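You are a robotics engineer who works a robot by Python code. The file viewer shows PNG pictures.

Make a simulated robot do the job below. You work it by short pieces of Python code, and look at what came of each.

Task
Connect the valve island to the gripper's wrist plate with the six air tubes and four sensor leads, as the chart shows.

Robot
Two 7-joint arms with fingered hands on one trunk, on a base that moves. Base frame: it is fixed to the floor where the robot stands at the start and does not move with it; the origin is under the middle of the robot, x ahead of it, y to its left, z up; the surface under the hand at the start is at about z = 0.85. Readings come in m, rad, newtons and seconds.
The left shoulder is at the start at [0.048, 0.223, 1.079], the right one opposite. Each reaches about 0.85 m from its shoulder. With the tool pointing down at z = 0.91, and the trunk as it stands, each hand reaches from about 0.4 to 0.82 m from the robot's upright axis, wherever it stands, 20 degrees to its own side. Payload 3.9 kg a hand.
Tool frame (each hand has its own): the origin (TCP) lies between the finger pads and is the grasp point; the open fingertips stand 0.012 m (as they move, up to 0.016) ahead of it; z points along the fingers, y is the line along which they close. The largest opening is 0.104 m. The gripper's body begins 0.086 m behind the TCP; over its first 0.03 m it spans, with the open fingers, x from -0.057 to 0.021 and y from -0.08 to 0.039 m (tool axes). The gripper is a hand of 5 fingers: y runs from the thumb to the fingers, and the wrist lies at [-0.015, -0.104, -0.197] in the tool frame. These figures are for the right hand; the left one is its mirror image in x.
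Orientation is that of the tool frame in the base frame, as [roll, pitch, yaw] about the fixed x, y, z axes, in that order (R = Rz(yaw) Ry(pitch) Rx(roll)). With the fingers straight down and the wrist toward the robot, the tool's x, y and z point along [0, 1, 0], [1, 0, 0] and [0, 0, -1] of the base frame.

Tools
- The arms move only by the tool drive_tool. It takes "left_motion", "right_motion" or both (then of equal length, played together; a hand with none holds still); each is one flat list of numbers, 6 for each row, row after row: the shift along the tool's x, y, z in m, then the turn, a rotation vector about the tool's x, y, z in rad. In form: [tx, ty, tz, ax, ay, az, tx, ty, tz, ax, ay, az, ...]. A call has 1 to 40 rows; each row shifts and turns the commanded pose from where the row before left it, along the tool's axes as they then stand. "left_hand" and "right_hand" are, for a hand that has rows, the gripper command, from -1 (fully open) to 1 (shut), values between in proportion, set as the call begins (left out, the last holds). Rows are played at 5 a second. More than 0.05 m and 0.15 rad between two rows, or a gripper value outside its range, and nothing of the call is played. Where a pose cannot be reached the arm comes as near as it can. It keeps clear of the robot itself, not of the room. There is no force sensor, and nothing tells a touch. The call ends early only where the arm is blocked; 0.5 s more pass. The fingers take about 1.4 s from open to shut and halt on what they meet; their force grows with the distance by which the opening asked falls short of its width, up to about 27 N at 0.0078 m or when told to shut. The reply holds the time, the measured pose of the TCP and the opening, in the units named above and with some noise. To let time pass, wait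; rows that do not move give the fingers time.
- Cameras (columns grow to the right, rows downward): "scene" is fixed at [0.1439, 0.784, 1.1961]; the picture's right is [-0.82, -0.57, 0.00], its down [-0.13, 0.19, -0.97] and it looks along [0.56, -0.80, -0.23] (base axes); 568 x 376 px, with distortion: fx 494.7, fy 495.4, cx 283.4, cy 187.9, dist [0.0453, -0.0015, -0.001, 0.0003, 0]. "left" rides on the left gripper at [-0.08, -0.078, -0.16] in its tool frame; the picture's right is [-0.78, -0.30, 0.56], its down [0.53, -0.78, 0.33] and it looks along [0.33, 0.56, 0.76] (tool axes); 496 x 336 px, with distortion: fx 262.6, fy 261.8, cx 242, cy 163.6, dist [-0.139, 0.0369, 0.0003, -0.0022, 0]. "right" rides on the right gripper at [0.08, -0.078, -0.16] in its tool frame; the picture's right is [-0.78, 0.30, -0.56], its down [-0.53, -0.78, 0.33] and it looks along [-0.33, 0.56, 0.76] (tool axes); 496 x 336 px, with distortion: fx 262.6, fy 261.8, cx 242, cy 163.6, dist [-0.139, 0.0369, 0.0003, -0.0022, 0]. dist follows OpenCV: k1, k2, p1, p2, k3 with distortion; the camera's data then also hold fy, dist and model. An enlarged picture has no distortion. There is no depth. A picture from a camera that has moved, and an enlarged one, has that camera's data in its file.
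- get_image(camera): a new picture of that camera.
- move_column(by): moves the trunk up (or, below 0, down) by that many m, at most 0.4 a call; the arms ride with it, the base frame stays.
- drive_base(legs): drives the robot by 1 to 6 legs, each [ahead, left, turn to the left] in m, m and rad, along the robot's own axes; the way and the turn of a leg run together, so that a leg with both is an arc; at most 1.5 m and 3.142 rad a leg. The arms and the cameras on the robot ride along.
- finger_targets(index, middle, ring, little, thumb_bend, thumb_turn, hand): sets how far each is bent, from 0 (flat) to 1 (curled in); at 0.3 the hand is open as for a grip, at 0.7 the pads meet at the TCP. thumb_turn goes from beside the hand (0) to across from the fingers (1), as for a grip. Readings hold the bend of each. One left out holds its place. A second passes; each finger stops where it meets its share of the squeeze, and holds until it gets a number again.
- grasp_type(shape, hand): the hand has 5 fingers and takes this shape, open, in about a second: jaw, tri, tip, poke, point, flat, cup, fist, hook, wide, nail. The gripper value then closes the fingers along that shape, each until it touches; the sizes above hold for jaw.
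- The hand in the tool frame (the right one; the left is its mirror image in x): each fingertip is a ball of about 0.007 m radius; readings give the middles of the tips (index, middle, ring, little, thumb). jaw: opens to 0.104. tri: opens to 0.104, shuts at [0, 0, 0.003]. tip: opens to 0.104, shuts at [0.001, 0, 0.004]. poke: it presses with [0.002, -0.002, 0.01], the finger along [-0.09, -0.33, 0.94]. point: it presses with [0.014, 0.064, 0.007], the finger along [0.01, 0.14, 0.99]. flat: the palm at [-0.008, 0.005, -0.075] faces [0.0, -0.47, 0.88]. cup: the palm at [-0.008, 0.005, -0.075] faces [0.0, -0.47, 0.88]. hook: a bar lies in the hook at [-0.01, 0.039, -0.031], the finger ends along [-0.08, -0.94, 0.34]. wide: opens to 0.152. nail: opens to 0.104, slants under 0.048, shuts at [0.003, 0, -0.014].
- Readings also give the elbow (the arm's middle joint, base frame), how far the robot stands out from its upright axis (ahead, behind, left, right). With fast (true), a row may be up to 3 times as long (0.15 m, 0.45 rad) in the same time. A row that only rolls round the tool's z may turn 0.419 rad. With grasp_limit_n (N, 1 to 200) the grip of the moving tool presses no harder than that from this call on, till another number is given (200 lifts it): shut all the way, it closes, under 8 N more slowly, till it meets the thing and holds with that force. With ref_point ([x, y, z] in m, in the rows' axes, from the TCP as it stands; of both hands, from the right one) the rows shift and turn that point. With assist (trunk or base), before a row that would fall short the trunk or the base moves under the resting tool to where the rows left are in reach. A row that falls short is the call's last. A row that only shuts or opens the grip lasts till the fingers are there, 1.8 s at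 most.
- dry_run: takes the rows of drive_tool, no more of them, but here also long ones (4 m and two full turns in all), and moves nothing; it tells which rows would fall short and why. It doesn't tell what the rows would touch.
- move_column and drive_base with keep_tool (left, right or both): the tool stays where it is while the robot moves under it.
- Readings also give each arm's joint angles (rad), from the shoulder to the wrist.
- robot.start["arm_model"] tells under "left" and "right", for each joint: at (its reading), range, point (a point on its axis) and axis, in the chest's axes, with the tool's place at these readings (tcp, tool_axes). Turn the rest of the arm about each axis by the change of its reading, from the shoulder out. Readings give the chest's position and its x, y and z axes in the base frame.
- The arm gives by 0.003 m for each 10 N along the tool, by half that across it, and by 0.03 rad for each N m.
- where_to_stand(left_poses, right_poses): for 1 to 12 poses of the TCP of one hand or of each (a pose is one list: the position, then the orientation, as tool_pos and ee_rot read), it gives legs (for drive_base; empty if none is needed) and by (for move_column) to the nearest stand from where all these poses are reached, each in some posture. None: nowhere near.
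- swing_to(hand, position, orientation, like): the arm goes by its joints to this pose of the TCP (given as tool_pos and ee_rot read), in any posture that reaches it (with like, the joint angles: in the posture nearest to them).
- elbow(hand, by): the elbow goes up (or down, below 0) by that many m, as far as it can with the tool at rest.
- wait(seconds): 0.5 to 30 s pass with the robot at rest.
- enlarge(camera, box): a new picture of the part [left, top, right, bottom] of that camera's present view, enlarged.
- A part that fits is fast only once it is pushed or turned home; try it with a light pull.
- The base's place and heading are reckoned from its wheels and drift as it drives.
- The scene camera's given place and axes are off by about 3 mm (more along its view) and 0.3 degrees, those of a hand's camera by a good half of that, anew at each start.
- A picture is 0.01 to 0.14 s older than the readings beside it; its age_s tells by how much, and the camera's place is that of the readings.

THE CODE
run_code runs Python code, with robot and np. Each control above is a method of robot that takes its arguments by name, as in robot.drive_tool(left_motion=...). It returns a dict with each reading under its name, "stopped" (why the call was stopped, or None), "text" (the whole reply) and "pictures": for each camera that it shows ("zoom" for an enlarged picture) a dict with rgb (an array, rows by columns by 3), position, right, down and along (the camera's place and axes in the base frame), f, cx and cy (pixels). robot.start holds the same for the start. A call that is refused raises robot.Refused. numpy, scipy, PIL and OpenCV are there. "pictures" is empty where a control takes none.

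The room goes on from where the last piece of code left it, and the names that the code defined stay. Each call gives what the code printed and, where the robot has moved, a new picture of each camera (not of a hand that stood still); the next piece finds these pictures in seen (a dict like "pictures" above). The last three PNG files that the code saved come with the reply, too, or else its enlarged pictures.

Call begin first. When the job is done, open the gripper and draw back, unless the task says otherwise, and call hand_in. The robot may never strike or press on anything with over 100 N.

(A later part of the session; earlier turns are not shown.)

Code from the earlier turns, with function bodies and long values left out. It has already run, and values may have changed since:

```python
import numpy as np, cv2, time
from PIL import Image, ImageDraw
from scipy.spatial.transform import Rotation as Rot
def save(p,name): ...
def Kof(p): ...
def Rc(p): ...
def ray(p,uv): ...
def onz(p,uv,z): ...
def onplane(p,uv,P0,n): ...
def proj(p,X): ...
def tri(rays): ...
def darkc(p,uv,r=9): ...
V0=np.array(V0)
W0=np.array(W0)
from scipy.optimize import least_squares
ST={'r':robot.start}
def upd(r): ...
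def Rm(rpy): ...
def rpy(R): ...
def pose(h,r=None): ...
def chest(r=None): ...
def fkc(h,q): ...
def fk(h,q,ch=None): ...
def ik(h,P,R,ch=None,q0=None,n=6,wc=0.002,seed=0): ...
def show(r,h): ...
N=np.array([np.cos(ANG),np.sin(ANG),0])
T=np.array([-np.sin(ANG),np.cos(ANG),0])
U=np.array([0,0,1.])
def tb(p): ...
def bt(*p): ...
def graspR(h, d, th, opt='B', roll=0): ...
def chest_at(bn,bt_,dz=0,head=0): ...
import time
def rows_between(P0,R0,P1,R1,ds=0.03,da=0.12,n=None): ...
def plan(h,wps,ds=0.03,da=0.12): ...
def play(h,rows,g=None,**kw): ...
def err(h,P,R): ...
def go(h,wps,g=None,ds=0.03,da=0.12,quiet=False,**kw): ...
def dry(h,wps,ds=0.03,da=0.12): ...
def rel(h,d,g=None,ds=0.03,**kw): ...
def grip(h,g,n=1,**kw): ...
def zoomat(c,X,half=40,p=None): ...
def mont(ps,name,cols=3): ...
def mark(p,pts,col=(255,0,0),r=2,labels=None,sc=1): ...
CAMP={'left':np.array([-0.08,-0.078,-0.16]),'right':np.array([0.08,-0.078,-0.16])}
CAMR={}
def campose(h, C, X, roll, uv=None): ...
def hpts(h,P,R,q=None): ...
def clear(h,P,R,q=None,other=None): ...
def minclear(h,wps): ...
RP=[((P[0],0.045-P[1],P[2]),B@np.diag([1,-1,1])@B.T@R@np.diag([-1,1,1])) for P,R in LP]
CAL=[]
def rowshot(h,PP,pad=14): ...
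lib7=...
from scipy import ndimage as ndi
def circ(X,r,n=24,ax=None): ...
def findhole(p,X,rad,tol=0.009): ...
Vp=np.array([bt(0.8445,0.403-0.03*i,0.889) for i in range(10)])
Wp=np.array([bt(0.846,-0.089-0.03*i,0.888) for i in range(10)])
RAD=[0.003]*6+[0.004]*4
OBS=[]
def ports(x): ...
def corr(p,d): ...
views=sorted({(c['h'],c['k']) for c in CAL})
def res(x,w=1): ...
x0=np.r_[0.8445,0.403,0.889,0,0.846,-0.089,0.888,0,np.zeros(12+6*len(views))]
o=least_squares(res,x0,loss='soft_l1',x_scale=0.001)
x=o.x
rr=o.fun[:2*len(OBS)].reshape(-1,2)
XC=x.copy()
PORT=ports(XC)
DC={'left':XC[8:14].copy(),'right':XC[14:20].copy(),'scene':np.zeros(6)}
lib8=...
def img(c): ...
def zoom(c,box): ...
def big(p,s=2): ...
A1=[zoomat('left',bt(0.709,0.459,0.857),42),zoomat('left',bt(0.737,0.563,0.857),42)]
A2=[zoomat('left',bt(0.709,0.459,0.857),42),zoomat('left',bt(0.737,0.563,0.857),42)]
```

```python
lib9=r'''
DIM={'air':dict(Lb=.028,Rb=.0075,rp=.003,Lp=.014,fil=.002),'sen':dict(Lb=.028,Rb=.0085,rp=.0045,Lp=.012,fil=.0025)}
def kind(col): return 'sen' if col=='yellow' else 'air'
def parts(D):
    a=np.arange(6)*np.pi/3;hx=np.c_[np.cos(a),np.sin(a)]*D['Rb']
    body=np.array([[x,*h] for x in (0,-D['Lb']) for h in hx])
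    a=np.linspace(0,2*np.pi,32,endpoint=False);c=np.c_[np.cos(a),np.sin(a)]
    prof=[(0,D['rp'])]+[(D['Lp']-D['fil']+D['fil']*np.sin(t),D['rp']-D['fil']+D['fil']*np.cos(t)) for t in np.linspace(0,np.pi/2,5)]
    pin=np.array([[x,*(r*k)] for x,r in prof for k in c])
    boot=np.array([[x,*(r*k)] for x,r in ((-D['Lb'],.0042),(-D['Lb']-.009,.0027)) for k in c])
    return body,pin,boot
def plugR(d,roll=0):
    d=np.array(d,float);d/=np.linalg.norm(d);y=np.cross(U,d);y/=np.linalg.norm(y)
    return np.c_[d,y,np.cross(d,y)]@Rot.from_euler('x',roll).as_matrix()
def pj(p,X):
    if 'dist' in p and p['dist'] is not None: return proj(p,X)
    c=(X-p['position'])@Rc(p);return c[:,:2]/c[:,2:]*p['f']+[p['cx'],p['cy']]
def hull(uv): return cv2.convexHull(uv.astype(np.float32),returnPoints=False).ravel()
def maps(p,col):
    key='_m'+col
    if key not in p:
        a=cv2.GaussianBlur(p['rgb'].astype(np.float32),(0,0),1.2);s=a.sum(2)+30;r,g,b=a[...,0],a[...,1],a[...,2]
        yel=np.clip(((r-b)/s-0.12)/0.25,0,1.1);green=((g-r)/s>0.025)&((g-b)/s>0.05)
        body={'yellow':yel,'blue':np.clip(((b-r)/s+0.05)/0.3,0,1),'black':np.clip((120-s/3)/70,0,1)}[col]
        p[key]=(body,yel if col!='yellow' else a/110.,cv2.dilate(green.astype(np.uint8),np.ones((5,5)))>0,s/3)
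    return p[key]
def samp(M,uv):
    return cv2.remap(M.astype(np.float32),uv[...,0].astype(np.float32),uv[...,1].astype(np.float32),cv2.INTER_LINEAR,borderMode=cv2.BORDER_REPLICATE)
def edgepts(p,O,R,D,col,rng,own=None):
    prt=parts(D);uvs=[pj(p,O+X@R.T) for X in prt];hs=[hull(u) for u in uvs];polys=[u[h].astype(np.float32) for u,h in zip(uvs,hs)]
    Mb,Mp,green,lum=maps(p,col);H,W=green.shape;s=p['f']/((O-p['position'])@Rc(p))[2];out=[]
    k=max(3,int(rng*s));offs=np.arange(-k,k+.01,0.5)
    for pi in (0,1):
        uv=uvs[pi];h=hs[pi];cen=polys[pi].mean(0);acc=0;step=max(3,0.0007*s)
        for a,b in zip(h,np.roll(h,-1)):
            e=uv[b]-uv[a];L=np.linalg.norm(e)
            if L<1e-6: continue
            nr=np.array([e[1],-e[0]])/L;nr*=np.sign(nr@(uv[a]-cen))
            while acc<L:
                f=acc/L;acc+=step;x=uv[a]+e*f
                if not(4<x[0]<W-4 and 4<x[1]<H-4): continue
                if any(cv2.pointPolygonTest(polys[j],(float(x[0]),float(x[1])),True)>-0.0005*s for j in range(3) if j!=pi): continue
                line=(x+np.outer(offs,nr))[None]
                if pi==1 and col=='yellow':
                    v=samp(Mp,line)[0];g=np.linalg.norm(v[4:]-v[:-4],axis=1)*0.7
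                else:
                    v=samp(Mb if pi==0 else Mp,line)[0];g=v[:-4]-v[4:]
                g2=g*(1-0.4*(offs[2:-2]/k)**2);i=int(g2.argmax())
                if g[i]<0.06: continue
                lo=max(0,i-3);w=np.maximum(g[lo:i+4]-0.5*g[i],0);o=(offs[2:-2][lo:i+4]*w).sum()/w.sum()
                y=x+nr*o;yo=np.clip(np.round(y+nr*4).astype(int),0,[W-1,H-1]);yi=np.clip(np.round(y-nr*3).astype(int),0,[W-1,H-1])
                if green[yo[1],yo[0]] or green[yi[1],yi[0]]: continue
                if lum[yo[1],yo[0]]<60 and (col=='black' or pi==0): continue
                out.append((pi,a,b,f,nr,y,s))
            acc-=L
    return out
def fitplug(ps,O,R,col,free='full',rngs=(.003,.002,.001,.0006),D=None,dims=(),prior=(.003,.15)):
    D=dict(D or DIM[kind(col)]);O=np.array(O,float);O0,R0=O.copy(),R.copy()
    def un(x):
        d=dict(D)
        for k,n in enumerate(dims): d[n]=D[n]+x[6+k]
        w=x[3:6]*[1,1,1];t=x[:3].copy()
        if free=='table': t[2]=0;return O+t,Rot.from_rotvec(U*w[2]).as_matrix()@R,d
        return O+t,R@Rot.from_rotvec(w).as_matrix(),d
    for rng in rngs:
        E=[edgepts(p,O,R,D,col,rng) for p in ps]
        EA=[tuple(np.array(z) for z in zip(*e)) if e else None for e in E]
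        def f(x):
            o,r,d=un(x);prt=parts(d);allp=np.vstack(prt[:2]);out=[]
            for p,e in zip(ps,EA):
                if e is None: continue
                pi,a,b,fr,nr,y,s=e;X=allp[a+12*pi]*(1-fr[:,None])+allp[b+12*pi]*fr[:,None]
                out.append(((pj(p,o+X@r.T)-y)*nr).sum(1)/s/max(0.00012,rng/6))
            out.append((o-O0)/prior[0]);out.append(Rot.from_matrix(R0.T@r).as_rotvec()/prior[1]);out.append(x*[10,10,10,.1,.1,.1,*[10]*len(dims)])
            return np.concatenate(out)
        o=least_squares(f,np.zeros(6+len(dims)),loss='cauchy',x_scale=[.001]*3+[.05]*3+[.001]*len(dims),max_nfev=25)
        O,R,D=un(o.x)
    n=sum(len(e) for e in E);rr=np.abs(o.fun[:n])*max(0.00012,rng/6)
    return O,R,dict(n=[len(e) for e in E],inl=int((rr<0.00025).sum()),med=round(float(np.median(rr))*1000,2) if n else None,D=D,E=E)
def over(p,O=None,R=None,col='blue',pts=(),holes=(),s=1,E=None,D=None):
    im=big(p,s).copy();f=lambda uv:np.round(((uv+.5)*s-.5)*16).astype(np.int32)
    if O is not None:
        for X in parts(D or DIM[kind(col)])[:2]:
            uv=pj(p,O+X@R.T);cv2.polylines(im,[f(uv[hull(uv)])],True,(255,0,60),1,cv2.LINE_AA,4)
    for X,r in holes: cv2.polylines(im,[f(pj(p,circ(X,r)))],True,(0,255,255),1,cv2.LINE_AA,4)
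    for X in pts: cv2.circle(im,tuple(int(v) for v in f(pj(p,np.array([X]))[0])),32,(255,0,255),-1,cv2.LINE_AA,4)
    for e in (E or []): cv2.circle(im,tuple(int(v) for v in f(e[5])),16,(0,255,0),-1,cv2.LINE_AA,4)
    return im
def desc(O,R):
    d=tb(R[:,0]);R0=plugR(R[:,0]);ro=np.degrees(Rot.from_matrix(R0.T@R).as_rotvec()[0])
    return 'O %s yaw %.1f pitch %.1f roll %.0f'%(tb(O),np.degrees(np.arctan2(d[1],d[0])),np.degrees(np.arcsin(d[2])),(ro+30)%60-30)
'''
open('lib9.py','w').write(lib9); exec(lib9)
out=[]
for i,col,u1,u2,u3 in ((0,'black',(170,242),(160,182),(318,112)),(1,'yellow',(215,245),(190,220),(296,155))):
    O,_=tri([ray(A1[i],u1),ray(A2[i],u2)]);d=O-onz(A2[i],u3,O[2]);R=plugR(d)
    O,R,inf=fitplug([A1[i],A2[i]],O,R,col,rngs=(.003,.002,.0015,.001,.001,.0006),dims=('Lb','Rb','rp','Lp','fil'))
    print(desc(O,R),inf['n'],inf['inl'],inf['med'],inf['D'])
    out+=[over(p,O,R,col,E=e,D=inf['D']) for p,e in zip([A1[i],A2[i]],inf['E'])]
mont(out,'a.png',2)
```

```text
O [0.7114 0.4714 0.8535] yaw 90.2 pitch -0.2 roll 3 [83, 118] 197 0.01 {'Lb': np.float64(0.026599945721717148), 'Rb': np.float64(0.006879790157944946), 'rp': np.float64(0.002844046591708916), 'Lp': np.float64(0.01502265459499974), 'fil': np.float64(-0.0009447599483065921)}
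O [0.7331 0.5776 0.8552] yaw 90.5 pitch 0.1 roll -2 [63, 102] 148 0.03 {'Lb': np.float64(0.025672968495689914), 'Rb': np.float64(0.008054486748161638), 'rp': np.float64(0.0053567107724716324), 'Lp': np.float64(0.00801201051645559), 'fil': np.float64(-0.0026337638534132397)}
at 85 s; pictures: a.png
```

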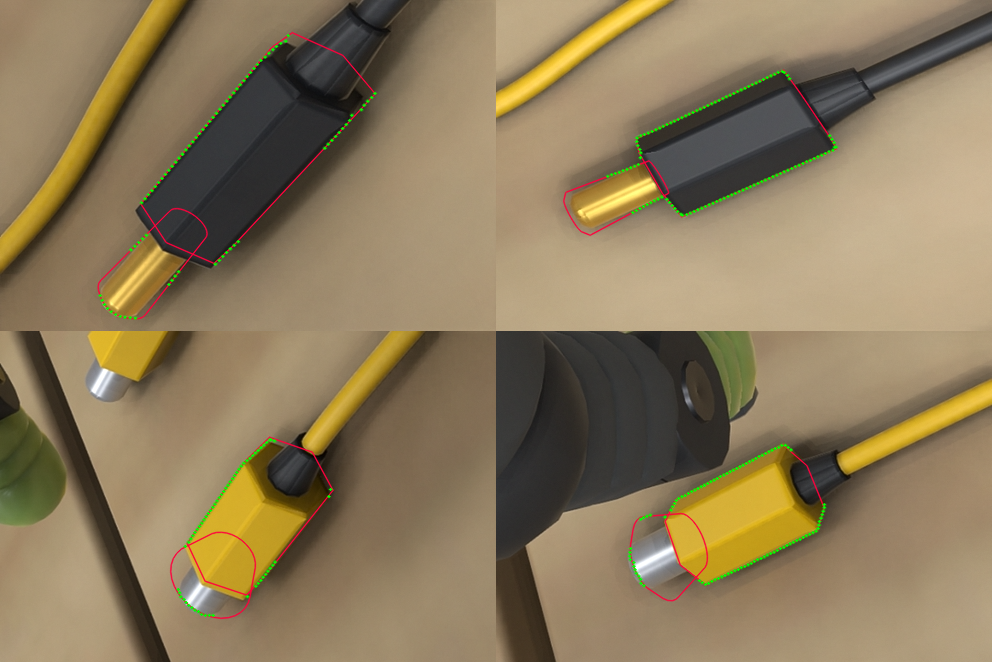

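```python
DIM['air'].update(Lb=.026,Rb=.0069,rp=.003,Lp=.014,fil=.002);DIM['sen'].update(Lb=.026,Rb=.0081,rp=.0045,Lp=.012,fil=.002)
out=[]
for i,col,O in ((0,'black',(0.7114,0.4714,0.8535)),(1,'yellow',(0.7331,0.5776,0.8552))):
    O,R,inf=fitplug([A1[i],A2[i]],bt(O),plugR(T),col,rngs=(.0015,.001,.001,.0006,.0006),dims=('Lb','Rb','rp','Lp'))
    print(desc(O,R),inf['n'],inf['inl'],inf['med'],inf['D'])
    out+=[over(p,O,R,col,E=e,D=inf['D'],s=1.5) for p,e in zip([A1[i],A2[i]],inf['E'])]
mont(out,'a.png',2)
```

```text
O [0.7114 0.4714 0.8535] yaw 90.2 pitch -0.3 roll 3 [91, 147] 229 0.02 {'Lb': np.float64(0.02659198388779092), 'Rb': np.float64(0.006879707076481428), 'rp': np.float64(0.002934638807987861), 'Lp': np.float64(0.01554211638525519), 'fil': 0.002}
O [0.7331 0.5778 0.8552] yaw 90.4 pitch -0.2 roll -3 [75, 122] 168 0.04 {'Lb': np.float64(0.025947463272022048), 'Rb': np.float64(0.008040894381766014), 'rp': np.float64(0.004424602184362459), 'Lp': np.float64(0.01266676209473751), 'fil': 0.002}
at 85 s; pictures: a.png
```

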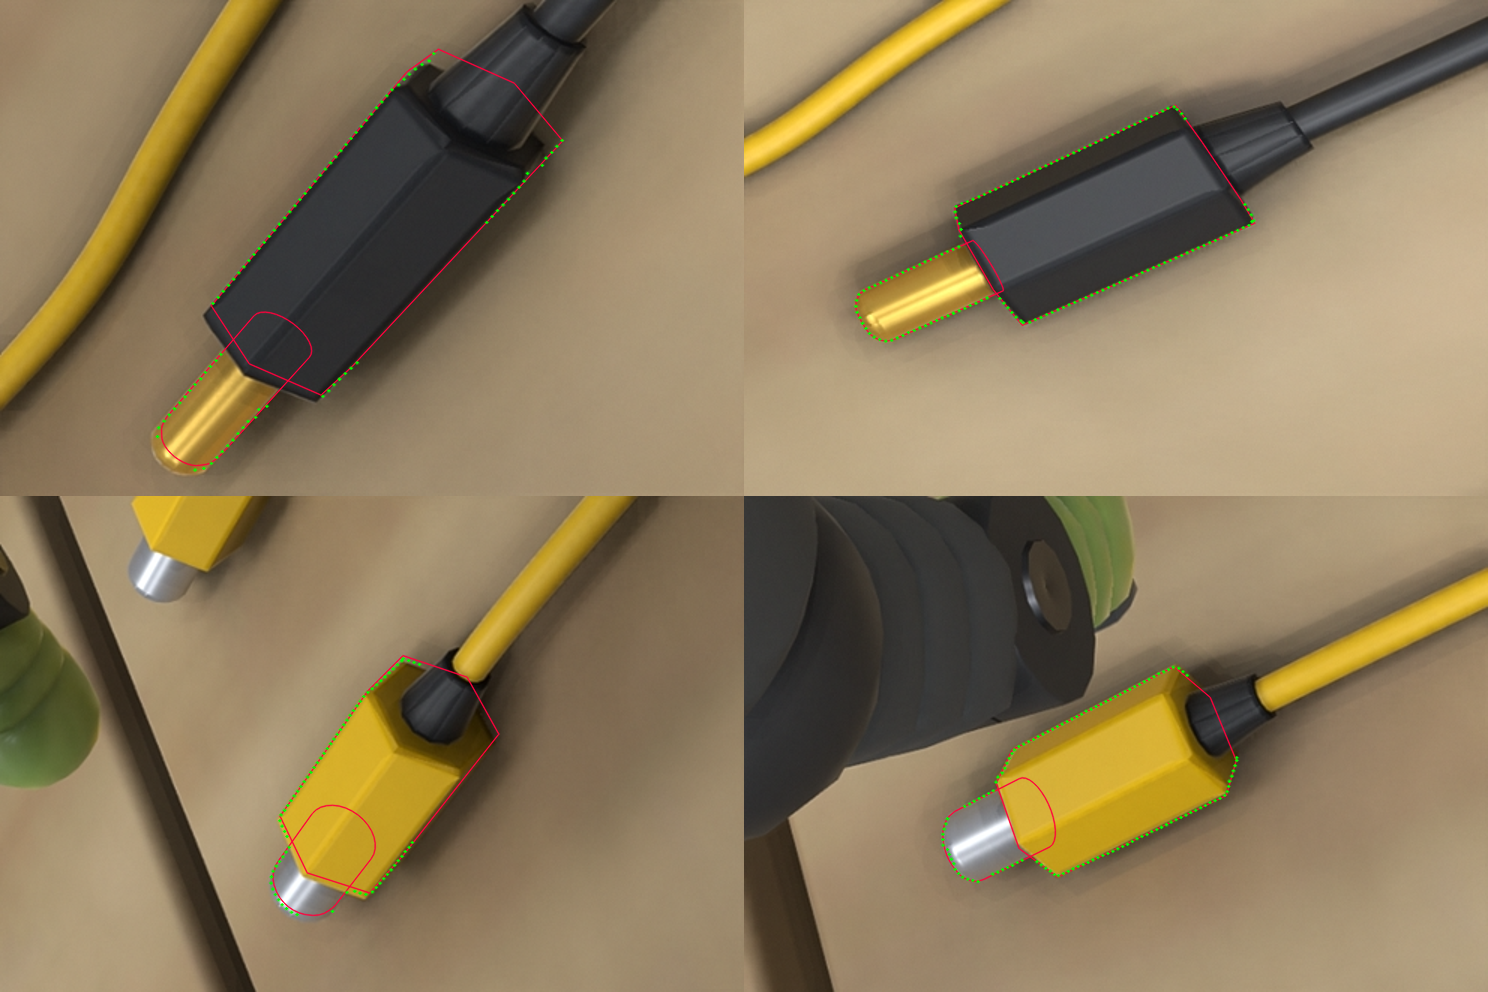

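```python
DIM['air'].update(Lp=.0157,fil=.0023,rp=.00295);DIM['sen'].update(Lp=.013,fil=.0022)
# per-view offsets in the fit
src=open('lib9.py').read()
src=src.replace("for p,e in zip(ps,EA):","for vi,(p,e) in enumerate(zip(ps,EA)):").replace("out.append(((pj(p,o+X@r.T)-y)*nr).sum(1)/s/max(0.00012,rng/6))","out.append(((pj(p,o+X@r.T)+x[nd+2*vi:nd+2*vi+2]*s[0]-y)*nr).sum(1)/s/max(0.00012,rng/6))")
src=src.replace("out.append(x*[10,10,10,.1,.1,.1,*[10]*len(dims)])","out.append(x*[10,10,10,.1,.1,.1,*[10]*len(dims),*[1/vo]*(2*len(ps))])").replace("np.zeros(6+len(dims)),loss","np.r_[np.zeros(nd),offs_],loss").replace("[.001]*len(dims),max_nfev","[.001]*(len(dims)+2*len(ps)),max_nfev")
src=src.replace("O0,R0=O.copy(),R.copy()","O0,R0=O.copy(),R.copy();nd=6+len(dims);offs_=np.zeros(2*len(ps))").replace("prior=(.003,.15)):","prior=(.003,.15),vo=.0004):").replace("O,R,D=un(o.x)","O,R,D=un(o.x);offs_=o.x[nd:]")
src=src.replace("E=[edgepts(p,O,R,D,col,rng) for p in ps]","E=[edgepts(shifted(p,O,offs_[2*i:2*i+2],col),O,R,D,col,rng) for i,p in enumerate(ps)]").replace("D=D,E=E)","D=D,E=E,off=(offs_*1000).round(1),ps=[shifted(p,O,offs_[2*i:2*i+2],col) for i,p in enumerate(ps)])")
src=src[src.index('def kind'):]+r'''
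def shifted(p,O,off,col):
    maps(p,col);q=dict(p);s=p['f']/((O-p['position'])@Rc(p))[2];q['cx']=p['cx']+off[0]*s;q['cy']=p['cy']+off[1]*s;return q
ZT=0.8485
def axz(col): return ZT+(0.007 if col=='yellow' else 0.006)
TIPC=np.array([0,-0.0007,0.0035])
def pickpose(h,O,R,col,th=40,back=0.019,psi=0,hz=0.0078):
    d=Rot.from_euler('z',psi,degrees=True).as_matrix()@(R[:,0]*[1,1,0]);Rt=graspR(h,d,th)
    c=O-R[:,0]*back;c[2]=ZT+hz;return c-Rt@TIPC,Rt
def gval(w): return 1-(w-0.0005)/0.052
def locate(h,O,d,col,rngs=(.006,.004,.002,.001,.0006),half=42):
    O=np.array(O,float);O[2]=axz(col);R=plugR(d);p=zoomat(h,O-0.008*R[:,0],half)
    O,R,inf=fitplug([p],O,R,col,free='table',rngs=rngs,prior=(.02,.5),vo=.00002)
    print(desc(O,R),inf['n'],inf['inl'],inf['med']);return O,R,over(p,O,R,col,E=inf['E'][0]),p
'''
open('lib9b.py','w').write(src);exec(src)
col='yellow';O=bt(0.785,0.580,0.8555);P,R=pickpose('left',O,plugR(T),col)
go('left',[(P+[0,0,0.03],R)],g=gval(0.03))
O,Rp,im,_=locate('left',O,T,col);save(im,'a.png')
```

```text
left at [0.7846 0.5598 0.8901] err mm [ 1.1 -1.  -1.1] deg [-0.1  0.  -0. ] w 0.0294
O [0.7857 0.5823 0.8555] yaw 89.7 pitch 0.0 roll 0 [84] 84 0.04
at 87 s; pictures: scene, left, a.png
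```

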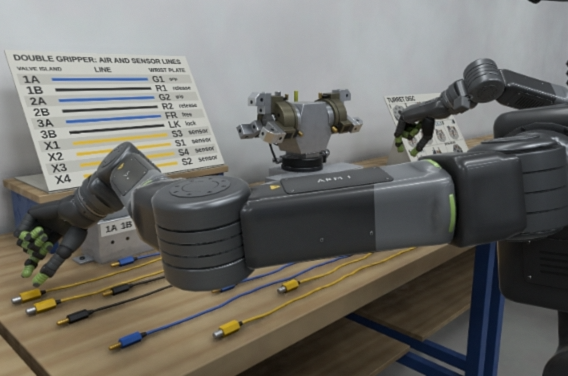

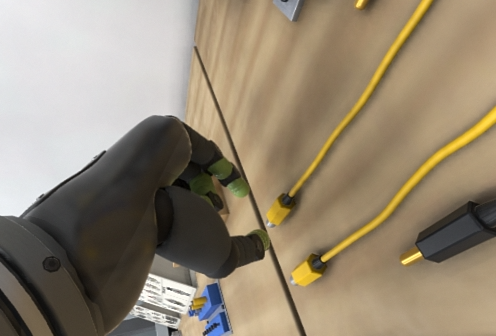

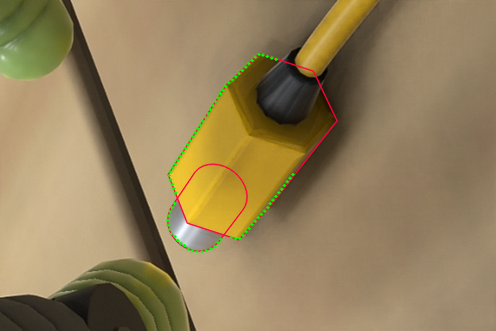

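```python
def settle(h,P,R,tol=0.0007,n=2,**kw):
    for i in range(n):
        e,a=err(h,P,R)
        if np.linalg.norm(e)<tol and np.linalg.norm(a)<0.5: break
        go(h,[(P,R)],quiet=True,**kw)
    e,a=err(h,P,R);print(h,'settled',tb(pose(h)[0]),(e*1000).round(1),a.round(1))
P,R=pickpose('left',O,Rp,col)
print(minclear('left',[(P,R)]))
go('left',[(P+[0,0,0.008],R)],ds=0.01);go('left',[(P,R)],ds=0.004)
a=zoomat('left',O,42);b=zoomat('scene',O+[0,0,0.01],48);mont([over(a,O,Rp,col),b],'a.png')
print(ST['r']['left_fingertips'])
```

```text
[('table', (-0.004, 0)), ('valve', (0.064, 4)), ('valve2', (0.072, 4))]
left at [0.7851 0.5612 0.8663] err mm [ 1.2 -0.1  0.7] deg [ 0.1  0.  -0.3] w 0.0294
left at [0.7866 0.5602 0.8609] err mm [-0.3  0.9 -1.9] deg [ 0.1 -0.   0.1] w 0.0297
[[-0.0004, 0.0216, 0.0046], [0.0098, -0.0039, -0.0472], [0.0247, -0.0065, -0.0549], [0.0358, -0.0076, -0.0615], [0.0008, -0.0223, 0.003]]
at 89 s; pictures: scene, left, a.png
```

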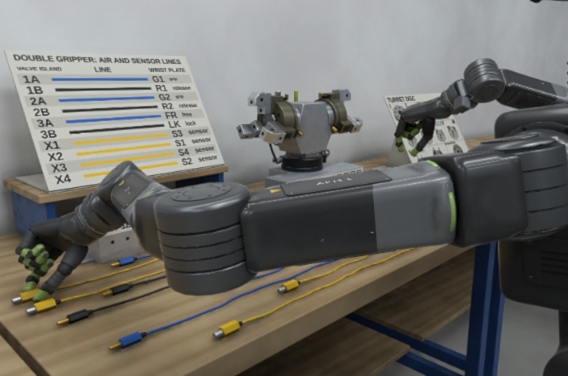

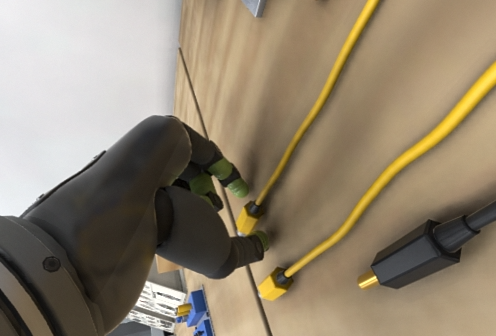

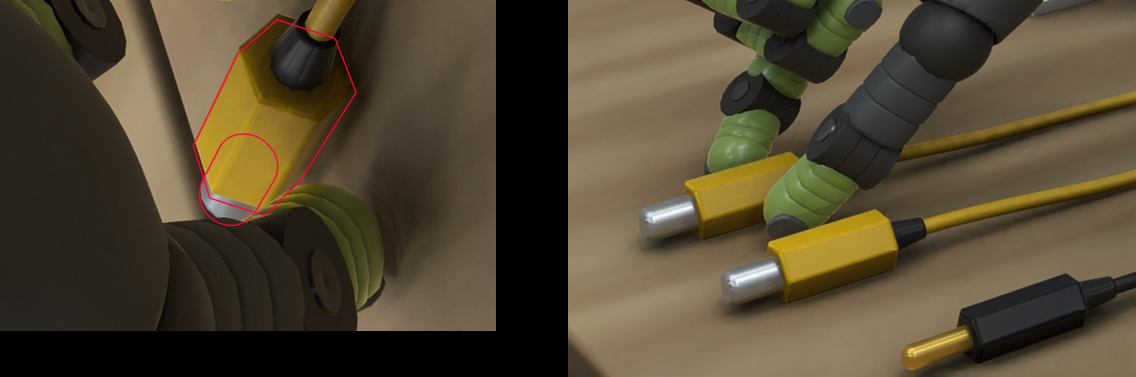

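```python
r=grip('left',1,grasp_limit_n=6);print(r['left_grip_width'],r['left_fingertips'],tb(pose('left')[0]))
b1=zoomat('scene',O+[0,0,0.01],48)
r=grip('left',1,grasp_limit_n=20);print(r['left_grip_width'],r['left_fingertips'],tb(pose('left')[0]))
rel('left',(0,0,0.016),ds=0.008)
a=zoomat('left',pose('left')[0],42);b=zoomat('scene',O+[0,0,0.01],48);mont([b1,b,a],'a.png')
print(ST['r']['left_fingertips'])
```

```text
0.0163 [[0.0002, 0.0163, 0.0052], [0.0098, -0.0039, -0.0472], [0.0247, -0.0065, -0.0549], [0.0358, -0.0076, -0.0615], [-0.0005, -0.0158, 0.0034]] [0.788  0.5601 0.8616]
0.0077 [[-0.001, 0.012, 0.0052], [0.0091, -0.004, -0.0511], [0.0249, -0.0063, -0.0589], [0.0358, -0.0083, -0.0646], [-0.0004, -0.012, 0.0023]] [0.788  0.5602 0.8621]
left at [0.7875 0.5596 0.8757] err mm [0.5 0.6 2.4] deg [ 0.1 -0.4  0. ] w 0.0056
[[-0.0016, 0.0039, 0.0031], [0.0085, -0.0036, -0.0579], [0.0254, -0.0048, -0.0652], [0.0373, -0.0063, -0.07], [-0.0007, -0.0066, 0.0008]]
at 92 s; pictures: scene, left, a.png
```

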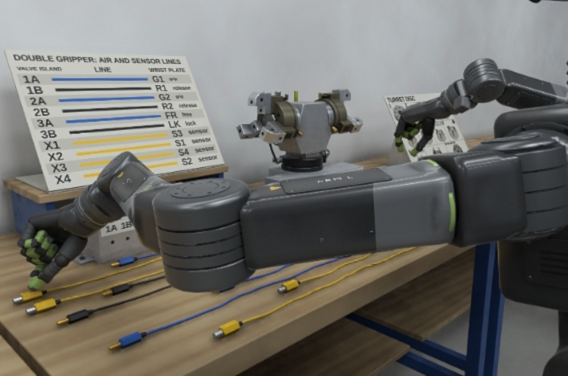

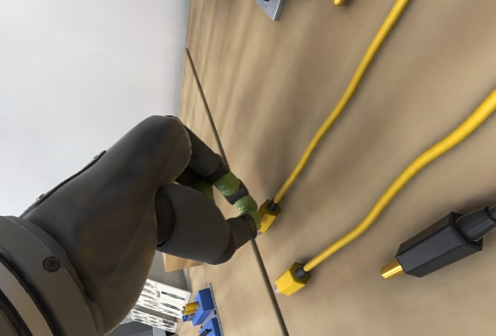

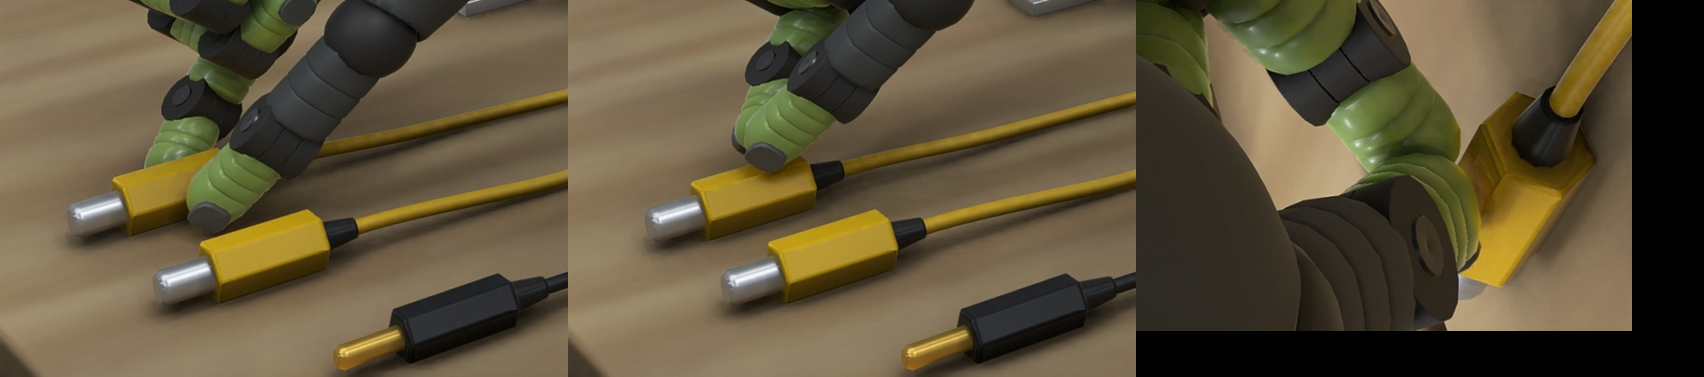

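```python
rel('left',(0,0,0.015),g=gval(0.028),grasp_limit_n=6)
grip('left',gval(0.028),3)
O,Rp,im,_=locate('left',O,T,col)
def tips(h):
    P,R=pose(h);f=np.array(ST['r'][h+'_fingertips']);return tb(P+R@f[0]),tb(P+R@f[4])
P,R=pickpose('left',O,Rp,col);
for s in (4,-4):
    R2=Rot.from_rotvec(Rp[:,0]*np.radians(s)).as_matrix()@R
    if (R2[:,1])[2]>0: break
R=R2
go('left',[(P+[0,0,0.008],R)],ds=0.01);go('left',[(P,R)],ds=0.004);print(tips('left'))
r=grip('left',1,grasp_limit_n=6);print(r['left_grip_width'],tips('left'),tb(pose('left')[0]))
b1=zoomat('scene',O+[0,0,0.01],48)
rel('left',(0,0,0.024),ds=0.008);print(tips('left'))
a=zoomat('left',pose('left')[0],42);b=zoomat('scene',O+[0,0,0.01],48);mont([b1,b,a],'a.png')
print(ST['r']['left_fingertips'])
```

```text
left at [0.7872 0.5605 0.8901] err mm [ 0.3 -0.9  0.6] deg [0. 0. 0.] w 0.0266
O [0.7881 0.584  0.8555] yaw 90.1 pitch 0.0 roll 0 [100] 85 0.06
left at [0.79   0.5618 0.8666] err mm [-1.2  1.   0.4] deg [-0.  -0.2  0.1] w 0.0268
left at [0.7877 0.5627 0.8625] err mm [ 1.1  0.1 -3.5] deg [0.2 0.  0.2] w 0.0269
(array([0.809 , 0.5647, 0.8615]), array([0.7667, 0.566 , 0.8599]))
0.0098 (array([0.7975, 0.565 , 0.8588]), array([0.7711, 0.5686, 0.8599])) [0.7861 0.5634 0.8616]
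left at [0.7873 0.5616 0.8824] err mm [-1.2  1.8  3.2] deg [ 0.1  0.  -0.1] w 0.0091
(array([0.7987, 0.5632, 0.8796]), array([0.7723, 0.5641, 0.8805]))
[[-0.0011, 0.0112, 0.0038], [0.0076, -0.0042, -0.0552], [0.0248, -0.0061, -0.0618], [0.037, -0.007, -0.0675], [0.0014, -0.0151, 0.0022]]
at 98 s; pictures: scene, left, a.png
```

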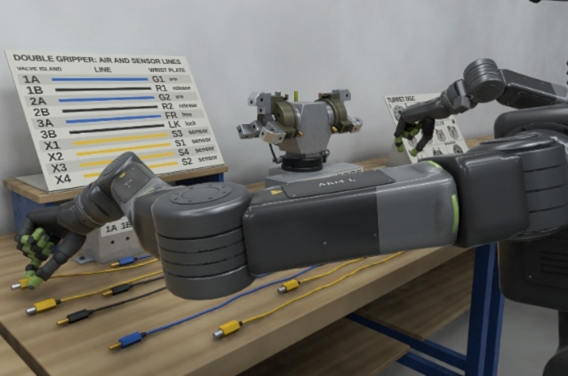

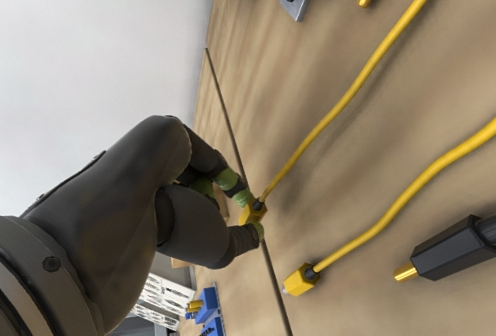

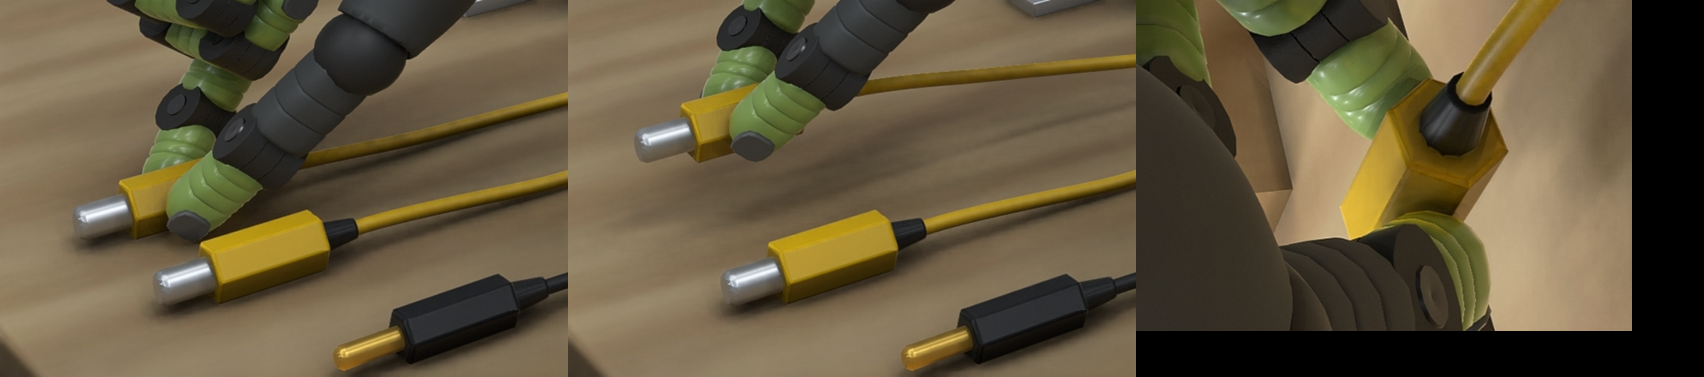

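```python
lib10=r'''
def other(h): return 'left' if h=='right' else 'right'
def handmask(h,P,R,C,X):
    # clearance of the line of sight C->X from hand h at P,R
    Y,r=hpts(h,P,R);d=X-C;L=np.linalg.norm(d);d/=L;s=np.clip((Y-C)@d,0,L)
    return np.linalg.norm(Y-C-np.outer(s,d),axis=1)-r
def obs_search(ho,X,work,n=4000,top=6,seed=0,azr=(40,85),elr=(15,45)):
    rs=np.random.RandomState(seed);hw=other(ho);sg=-1 if ho=='right' else 1;c=[]
    W=[hpts(hw,P,R) for P,R in work];W=(np.vstack([w[0] for w in W]),np.concatenate([w[1] for w in W]))
    for i in range(n):
        az=np.radians(rs.uniform(*azr));el=np.radians(rs.uniform(*elr));D=rs.uniform(.2,.36)
        C=X+bt(-np.cos(az)*np.cos(el),sg*np.sin(az)*np.cos(el),np.sin(el))*D
        u,v=rs.uniform(50,330),rs.uniform(40,290)
        if u>190 and v>80: continue
        if ho=='left': u=490-u
        P,R=campose(ho,C,X,rs.uniform(0,360),(u,v))
        if R[2,2]>-0.2: continue
        cl=clear(ho,P,R,other=W);m=min(min(v_[0] for k,v_ in cl.items() if k!='table'),cl['table'][0]-0.04)
        if m<0.035 or handmask(ho,P,R,C,X)[:-2].min()<0.02: continue
        ang=np.linalg.norm(Rot.from_matrix(graspR(ho,N+sg*0.5*T,30).T@R).as_rotvec())
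        c.append((D*5+ang*0.7-az*0.6,P,R,np.degrees(az),np.degrees(el),D,u,v,m))
    c.sort(key=lambda a:a[0]);out=[]
    for a in c[:25]:
        o=ik(ho,a[1],a[2],q0=ST['r'][ho+'_joint angles'],n=1)[0]
        if o[0]<0.002 and o[1]>0.2:
            out.append(a[1:3]);print(tb(a[1]),np.round(a[3:],2),round(o[1],2),o[2].round(1))
        if len(out)>=top: break
    return out
'''
open('lib10.py','w').write(lib10);exec(lib10)
X=PORT['V'][6]
work=[(X-N*0.02,graspR('left',N,40)),(X-N*0.07,graspR('left',N,40))]
t0=time.time();cand=obs_search('right',X-N*0.012,work,n=8000);print(time.time()-t0)
```

```text
[0.8543 0.0772 0.9977] [41.58 30.94  0.27 77.08 56.98  0.04] 0.66 [ 1.6  0.3 -1.4  1.3  0.6 -0.7  0.2]
[0.8268 0.0552 0.9731] [ 45.06  32.17   0.31 206.53  46.92   0.04] 0.62 [ 1.7  0.2 -1.4  1.2  1.1 -1.  -0.4]
[0.8486 0.0597 0.9919] [ 49.35  29.56   0.31 151.98  43.16   0.04] 0.68 [ 1.6  0.3 -1.3  1.3  1.  -0.8 -0.4]
[0.869  0.1175 1.0474] [44.86 41.02  0.29 52.2  81.41  0.04] 0.52 [ 1.7  0.1 -1.3  1.1  1.  -0.7 -0.5]
[0.8422 0.053  1.0144] [ 47.82  37.53   0.33 112.93  62.57   0.05] 0.68 [ 1.7  0.3 -1.3  1.2  1.1 -0.9 -0.2]
[0.8261 0.0383 1.0208] [ 46.26  39.7    0.35 145.34  45.52   0.05] 0.66 [ 1.8  0.3 -1.3  1.2  1.2 -1.  -0.3]
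3.3971970081329346
at 98 s; pictures: none, as the robot has not moved
```

```python
def obspose(ho,X,dt=0.19,n=0.765,z=0.955,k=0.2,th=40):
    sg=-1 if ho=='right' else 1;t=tb(X)[1]
    return bt(n,t+sg*dt,z),graspR(ho,N-sg*k*T,th)
def camof(h,P,R):
    M=R@CAMR[h];p=dict(robot.start['pictures'][h]);p.pop('rgb');p['position']=P+R@CAMP[h];p['right'],p['down'],p['along']=M.T;return corr(p,DC[h])
for ho,nm in (('right','V'),('left','W')):
  for i in (0,5,9):
    X=PORT[nm][i];P,R=obspose(ho,X);p=camof(ho,P,R);d=tb(X-p['position'])
    o=ik(ho,P,R,q0=[1.5,0.8,-1,1.4,1.4,-1,-1],n=1)[0]
    hw=other(ho);Pw,Rw=X-N*0.02,graspR(hw,N,40);qw=ik(hw,Pw,Rw,q0=[1.5,0.8,-1,1.4,1.4,-1,-1],n=1)[0]
    c=clear(ho,P,R,o[2],other=hpts(hw,Pw,Rw,qw[2]))
    print(ho,i,proj(p,X).round(),np.linalg.norm(d).round(2),np.degrees(np.arctan2(d[1],d[0])).round(),round(o[0],4),round(o[1],2),round(qw[0],4),round(qw[1],2),sorted(c.items(),key=lambda kv:kv[1][0])[:2],handmask(hw,Pw,Rw,p['position'],X-N*0.003).min().round(3))
```

```text
right 0 [250. 145.] 0.4 53.0 0.0 0.39 0.0 0.75 [('valve', (0.074, 5)), ('valve2', (0.076, 5))] 0.0
right 5 [250. 145.] 0.4 53.0 0.0 0.79 0.0 1.07 [('valve', (0.083, 0)), ('valve2', (0.087, 0))] 0.0
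right 9 [250. 145.] 0.4 52.0 0.0 0.99 0.0 0.95 [('fix', (0.066, 12)), ('plate', (0.074, 5))] 0.0
left 0 [234. 144.] 0.4 -53.0 0.0 0.99 0.0 0.97 [('valve', (0.074, 5)), ('valve2', (0.076, 5))] 0.0
left 5 [234. 144.] 0.4 -53.0 0.0 0.66 0.0 0.93 [('fix', (0.066, 12)), ('plate', (0.078, 5))] 0.0
left 9 [234. 144.] 0.4 -53.0 0.0 0.33 0.0 0.72 [('fix', (0.066, 12)), ('plate', (0.074, 5))] 0.0
at 98 s; pictures: none, as the robot has not moved
```

```python
def obspose(ho,X,dt=0.14,n=0.775,z=0.96,k=-0.12,th=36):
    sg=-1 if ho=='right' else 1;t=tb(X)[1]
    return bt(n,t+sg*dt,z),graspR(ho,N-sg*k*T,th)
for ho,nm in (('right','V'),('left','W')):
  for i in (0,9):
    X=PORT[nm][i];P,R=obspose(ho,X);p=camof(ho,P,R);d=tb(X-p['position'])
    o=ik(ho,P,R,q0=[1.5,0.8,-1,1.4,1.4,-1,-1],n=1)[0]
    hw=other(ho);Pw,Rw=X-N*0.02,graspR(hw,N,40);qw=ik(hw,Pw,Rw,q0=[1.5,0.8,-1,1.4,1.4,-1,-1],n=1)[0]
    c=clear(ho,P,R,o[2],other=hpts(hw,Pw,Rw,qw[2]))
    print(ho,i,proj(p,[X,X-N*0.06]).round().tolist(),np.linalg.norm(d).round(2),np.degrees(np.arctan2(d[1],d[0])).round(),round(o[0],4),round(o[1],2),sorted(c.items(),key=lambda kv:kv[1][0])[:2],c['arm'])
X=PORT['V'][6]
P0,R0=pose('left')
wp=[(P0+bt(-0.01,0,0.04),R0),(bt(0.76,0.42,0.935),graspR('left',T+N,40)),(bt(0.775,0.222,0.91),graspR('left',N,40))]
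print(minclear('left',wp))
go('left',wp,ds=0.02,da=0.08)
wp=[obspose('right',X)];print(minclear('right',wp))
```

```text
right 0 [[235.0, 128.0], [217.0, 96.0]] 0.35 40.0 0.0 0.14 [('arm', (0.061, 2)), ('valve2', (0.066, 0))] (0.061, 2)
right 9 [[236.0, 129.0], [217.0, 96.0]] 0.35 39.0 0.0 0.92 [('fix', (0.055, 12)), ('arm', (0.062, 2))] (0.062, 2)
left 0 [[249.0, 127.0], [267.0, 94.0]] 0.35 -40.0 0.0 0.87 [('arm', (0.062, 2)), ('fix', (0.073, 11))] (0.062, 2)
left 9 [[249.0, 127.0], [267.0, 94.0]] 0.35 -40.0 0.0 0.05 [('fix', (0.048, 11)), ('arm', (0.062, 2))] (0.062, 2)
[('table', (0.02, 5)), ('valve', (0.057, 2)), ('valve2', (0.059, 11))]
left at [0.7767 0.2226 0.9088] err mm [-1.7 -0.6  1.2] deg [-0.2  0.  -0.3] w 0.0
[('arm', (0.056, 4)), ('valve', (0.068, 0)), ('valve2', (0.068, 0))]
at 104 s; pictures: scene, left
```

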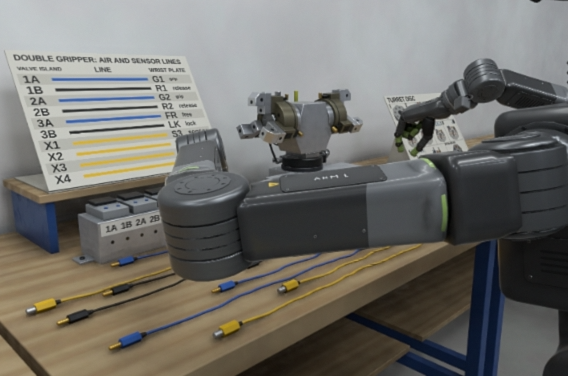

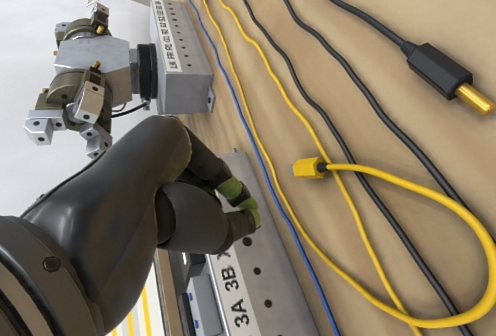

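```python
p=img('left');print(tb(onz(p,(308,168),0.858)))
go('left',[(bt(0.74,0.27,0.96),graspR('left',N,30))],g=gval(0.028))
go('right',[(bt(0.72,0.03,0.96),graspR('right',N,30))])
```

```text
[0.7496 0.2097 0.858 ]
left at [0.7394 0.2715 0.9606] err mm [ 0.6 -1.5 -0.6] deg [ 0.1 -0.   0. ] w 0.027
right at [0.7191 0.028  0.9587] err mm [0.9 2.  1.3] deg [ 0.3 -0.1  0. ] w 0.0164
at 108 s; pictures: scene, right, left
```

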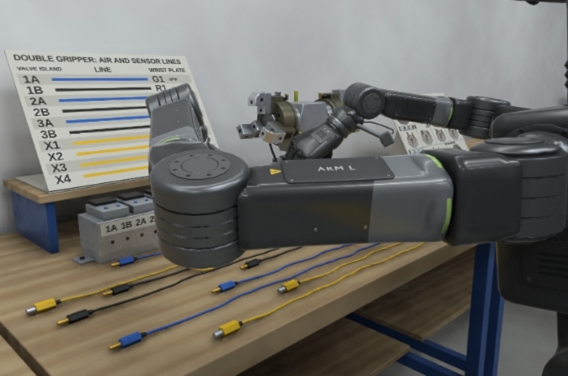

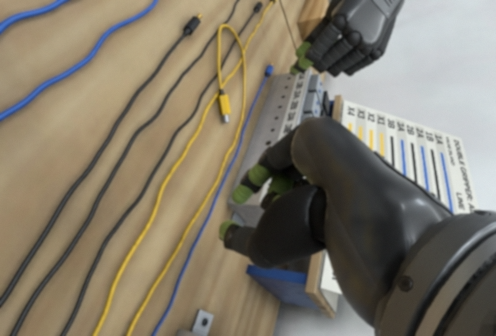

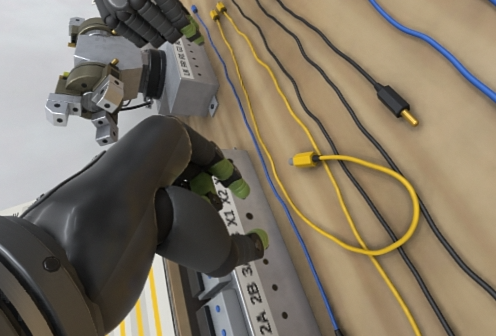

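```python
pl=img('left');pr=img('right')
O,e=tri([ray(pl,(295,160)),ray(pr,(225,114))]);O2,e2=tri([ray(pl,(315,159)),ray(pr,(223,96))]);print(tb(O),tb(O2),e,e2)
ps=[zoomat('left',O,42),zoomat('right',O,42)]
O,Rp,inf=fitplug(ps,O,plugR((O-O2)*[1,1,0]),col,rngs=(.004,.003,.002,.001,.0006),prior=(.01,.4));print(desc(O,Rp),inf['n'],inf['inl'],inf['off'])
out=[over(p,O,Rp,col,E=e) for p,e in zip(inf['ps'],inf['E'])]
Ok=bt(0.640,0.252,0.857);ps=[zoomat('left',Ok,42),zoomat('right',Ok,42)]
Ok,Rk,inf=fitplug(ps,Ok,plugR(T),'black',rngs=(.004,.003,.002,.001,.0006),prior=(.01,.4));print(desc(Ok,Rk),inf['n'],inf['inl'],inf['off'])
out+=[over(p,Ok,Rk,'black',E=e) for p,e in zip(inf['ps'],inf['E'])]
mont(out,'a.png',2)
```

```text
[0.76   0.2005 0.8573] [0.7393 0.2176 0.8555] [np.float64(0.0014652076737879341), np.float64(0.00146520767378777)] [np.float64(0.0009143167232742538), np.float64(0.0009143167232741193)]
O [0.7621 0.2006 0.8533] yaw -34.5 pitch 0.1 roll -13 [105, 120] 209 [-0.1 -0.   1.1 -2.7]
O [0.6428 0.2527 0.8512] yaw 92.6 pitch 0.9 roll 1 [131, 103] 230 [-2.3 -2.8 -0.  -0.8]
at 108 s; pictures: a.png
```

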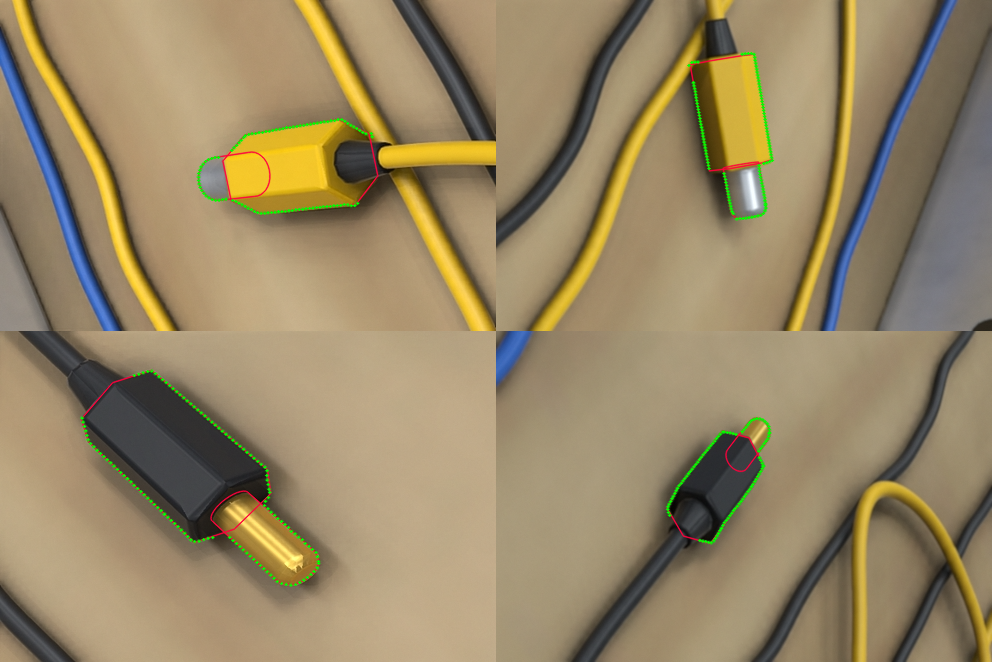

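```python
RAD=[0.0033]*6+[0.0047]*4
def holecheck(h,nm):
    out=[]
    for z in rowshot(h,PORT[nm]):
        for i in range(10):
            b=findhole(z,PORT[nm][i],RAD[i])
            if b:
                X=PORT[nm][i];s=z['f']/((X-z['position'])@Rc(z))[2];out.append((i,((b[1]-proj(z,X))/s*1000).round(1).tolist()))
    return out
print(holecheck('left','V'));print(holecheck('left','W'));print(holecheck('right','V'))
print(ST['r']['text'])
```

```text
[(2, [1.3, 0.2]), (3, [1.2, 0.1]), (4, [1.1, -0.0]), (6, [0.9, -0.0])]
[(0, [0.3, -0.2]), (1, [0.1, -0.3]), (2, [0.1, -0.3]), (3, [0.0, -0.2]), (4, [0.1, -0.2]), (3, [0.1, -0.1]), (4, [0.0, -0.2])]
[(0, [-1.6, -1.0]), (1, [-1.4, -0.9]), (2, [-1.4, -0.8]), (3, [-1.4, -0.8]), (4, [-1.3, -0.8]), (5, [-1.3, -0.7]), (4, [-1.4, -0.9]), (5, [-1.4, -0.8]), (6, [-1.4, -0.7])]
time: 108.3
left_tool_pos: [0.7756, 0.1367, 0.961]
left_ee_rot: [3.14, -0.525, -0.176]
left_grip_width: 0.027
left_shape: tip
left_bend: [0.59, 0.93, 0.95, 0.96, 0.6, 1.0]
left_fingertips: [[0.0002, 0.0213, 0.0044], [0.0088, -0.004, -0.0473], [0.0248, -0.0073, -0.0551], [0.0355, -0.0082, -0.0621], [0.0005, -0.0212, 0.0027]]
left_joint angles: [1.635, 0.976, -1.264, 1.55, 1.868, -1.08, -1.234]
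left_elbow: [0.4798, 0.4371, 1.067]
right_tool_pos: [0.7127, -0.0998, 0.9587]
right_ee_rot: [-3.136, 0.522, 2.966]
right_grip_width: 0.0164
right_shape: tip
right_bend: [0.64, 0.93, 0.95, 0.96, 0.64, 1.0]
right_fingertips: [[0.0018, 0.0142, 0.0036], [-0.0091, -0.0042, -0.0466], [-0.0254, -0.0073, -0.0554], [-0.0357, -0.0081, -0.0616], [-0.0003, -0.0153, 0.0029]]
right_joint angles: [1.763, 0.524, -1.449, 1.648, 1.497, -0.923, -0.583]
right_elbow: [0.417, -0.4218, 1.0953]
right joints allow a turn about the tool's z of: [2.094, -2.618]
trunk travel left (down, up): [-0.2, 0.191]
robot x, y, heading: [0.1465, 0.0061, -0.174]
stands out: [0.625, 0.415, 0.557, 0.437]
chest position: [0.1586, 0.0035, 1.0795]
chest axes: [[0.975, -0.1746, -0.1372], [0.1762, 0.9844, -0.0007], [0.1352, -0.0235, 0.9905]]
at 108 s; pictures: 262_zoom.png, 264_zoom.png, 265_zoom.png
```

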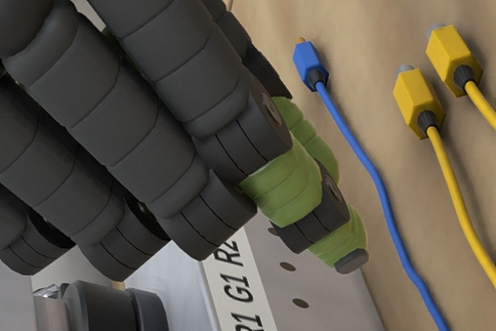

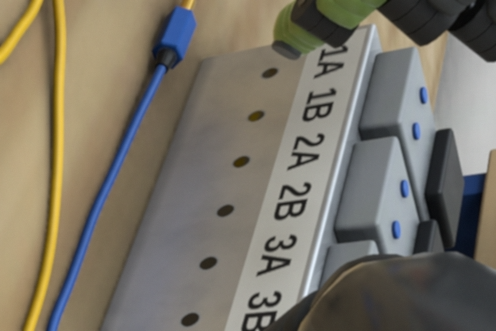

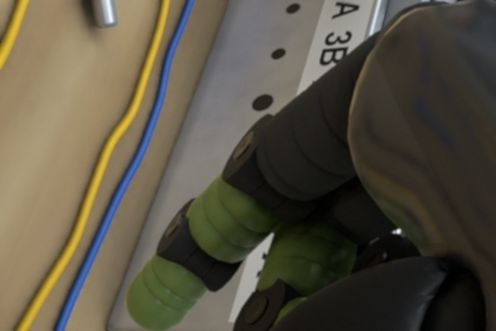

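```python
ZT=0.8500
def dirv(yaw): return bt(np.cos(np.radians(yaw)),np.sin(np.radians(yaw)),0)
O=bt(0.761,0.2006,0.857);Rp=plugR(dirv(-34.5))
P,R=pickpose('left',O,Rp,col,hz=0.008)
print(minclear('left',[(P+[0,0,0.03],R)]))
go('left',[(P+[0,0,0.03],R)],g=gval(0.028))
O,Rp,im,_=locate('left',O,Rp[:,0],col)
P,R=pickpose('left',O,Rp,col,hz=0.008)
go('left',[(P+[0,0,0.008],R,0.01),(P,R,0.004)]);print(tips('left'))
ims=[im]
r=grip('left',1,grasp_limit_n=6);print(r['left_grip_width'],tips('left'),tb(pose('left')[0]))
box=[222,172,306,228]
def ownz(h): return zoom(h,[203,180,287,236] if h=='left' else [197,180,281,236])
ims+=[ownz('left')]
rel('left',(0,0,0.016),ds=0.008);print(tips('left'))
ims+=[ownz('left'),zoomat('right',pose('left')[0],42)]
r=upd(robot.wait(seconds=6));print(r['left_grip_width'],tips('left'))
ims+=[ownz('left'),zoomat('right',pose('left')[0],42)]
mont(ims,'a.png')
```

```text
[('table', (0.028, 0)), ('valve', (0.084, 5)), ('valve2', (0.091, 12))]
left at [0.7441 0.2108 0.889 ] err mm [-1.   1.3  1.7] deg [ 0.3 -0.1  0.1] w 0.027
O [0.7548 0.2096 0.857 ] yaw -35.4 pitch 0.0 roll 0 [53] 41 0.07
left at [0.7365 0.2224 0.8613] err mm [ 0.6 -1.1 -0.6] deg [-0.1  0.   0.2] w 0.027
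(array([0.7273, 0.205 , 0.8571]), array([0.7506, 0.2385, 0.8596]))
0.0072 (array([0.7329, 0.212 , 0.8575]), array([0.7461, 0.2322, 0.8598])) [0.737  0.2221 0.8619]
left at [0.737  0.2224 0.8791] err mm [ 0.1 -0.3 -1.2] deg [ 0.   0.  -0.1] w 0.0
(array([0.7348, 0.2168, 0.8736]), array([0.7447, 0.2292, 0.8761]))
0.0 (array([0.7346, 0.2158, 0.8714]), array([0.7445, 0.2281, 0.8739]))
at 120 s; pictures: scene, left, a.png
```

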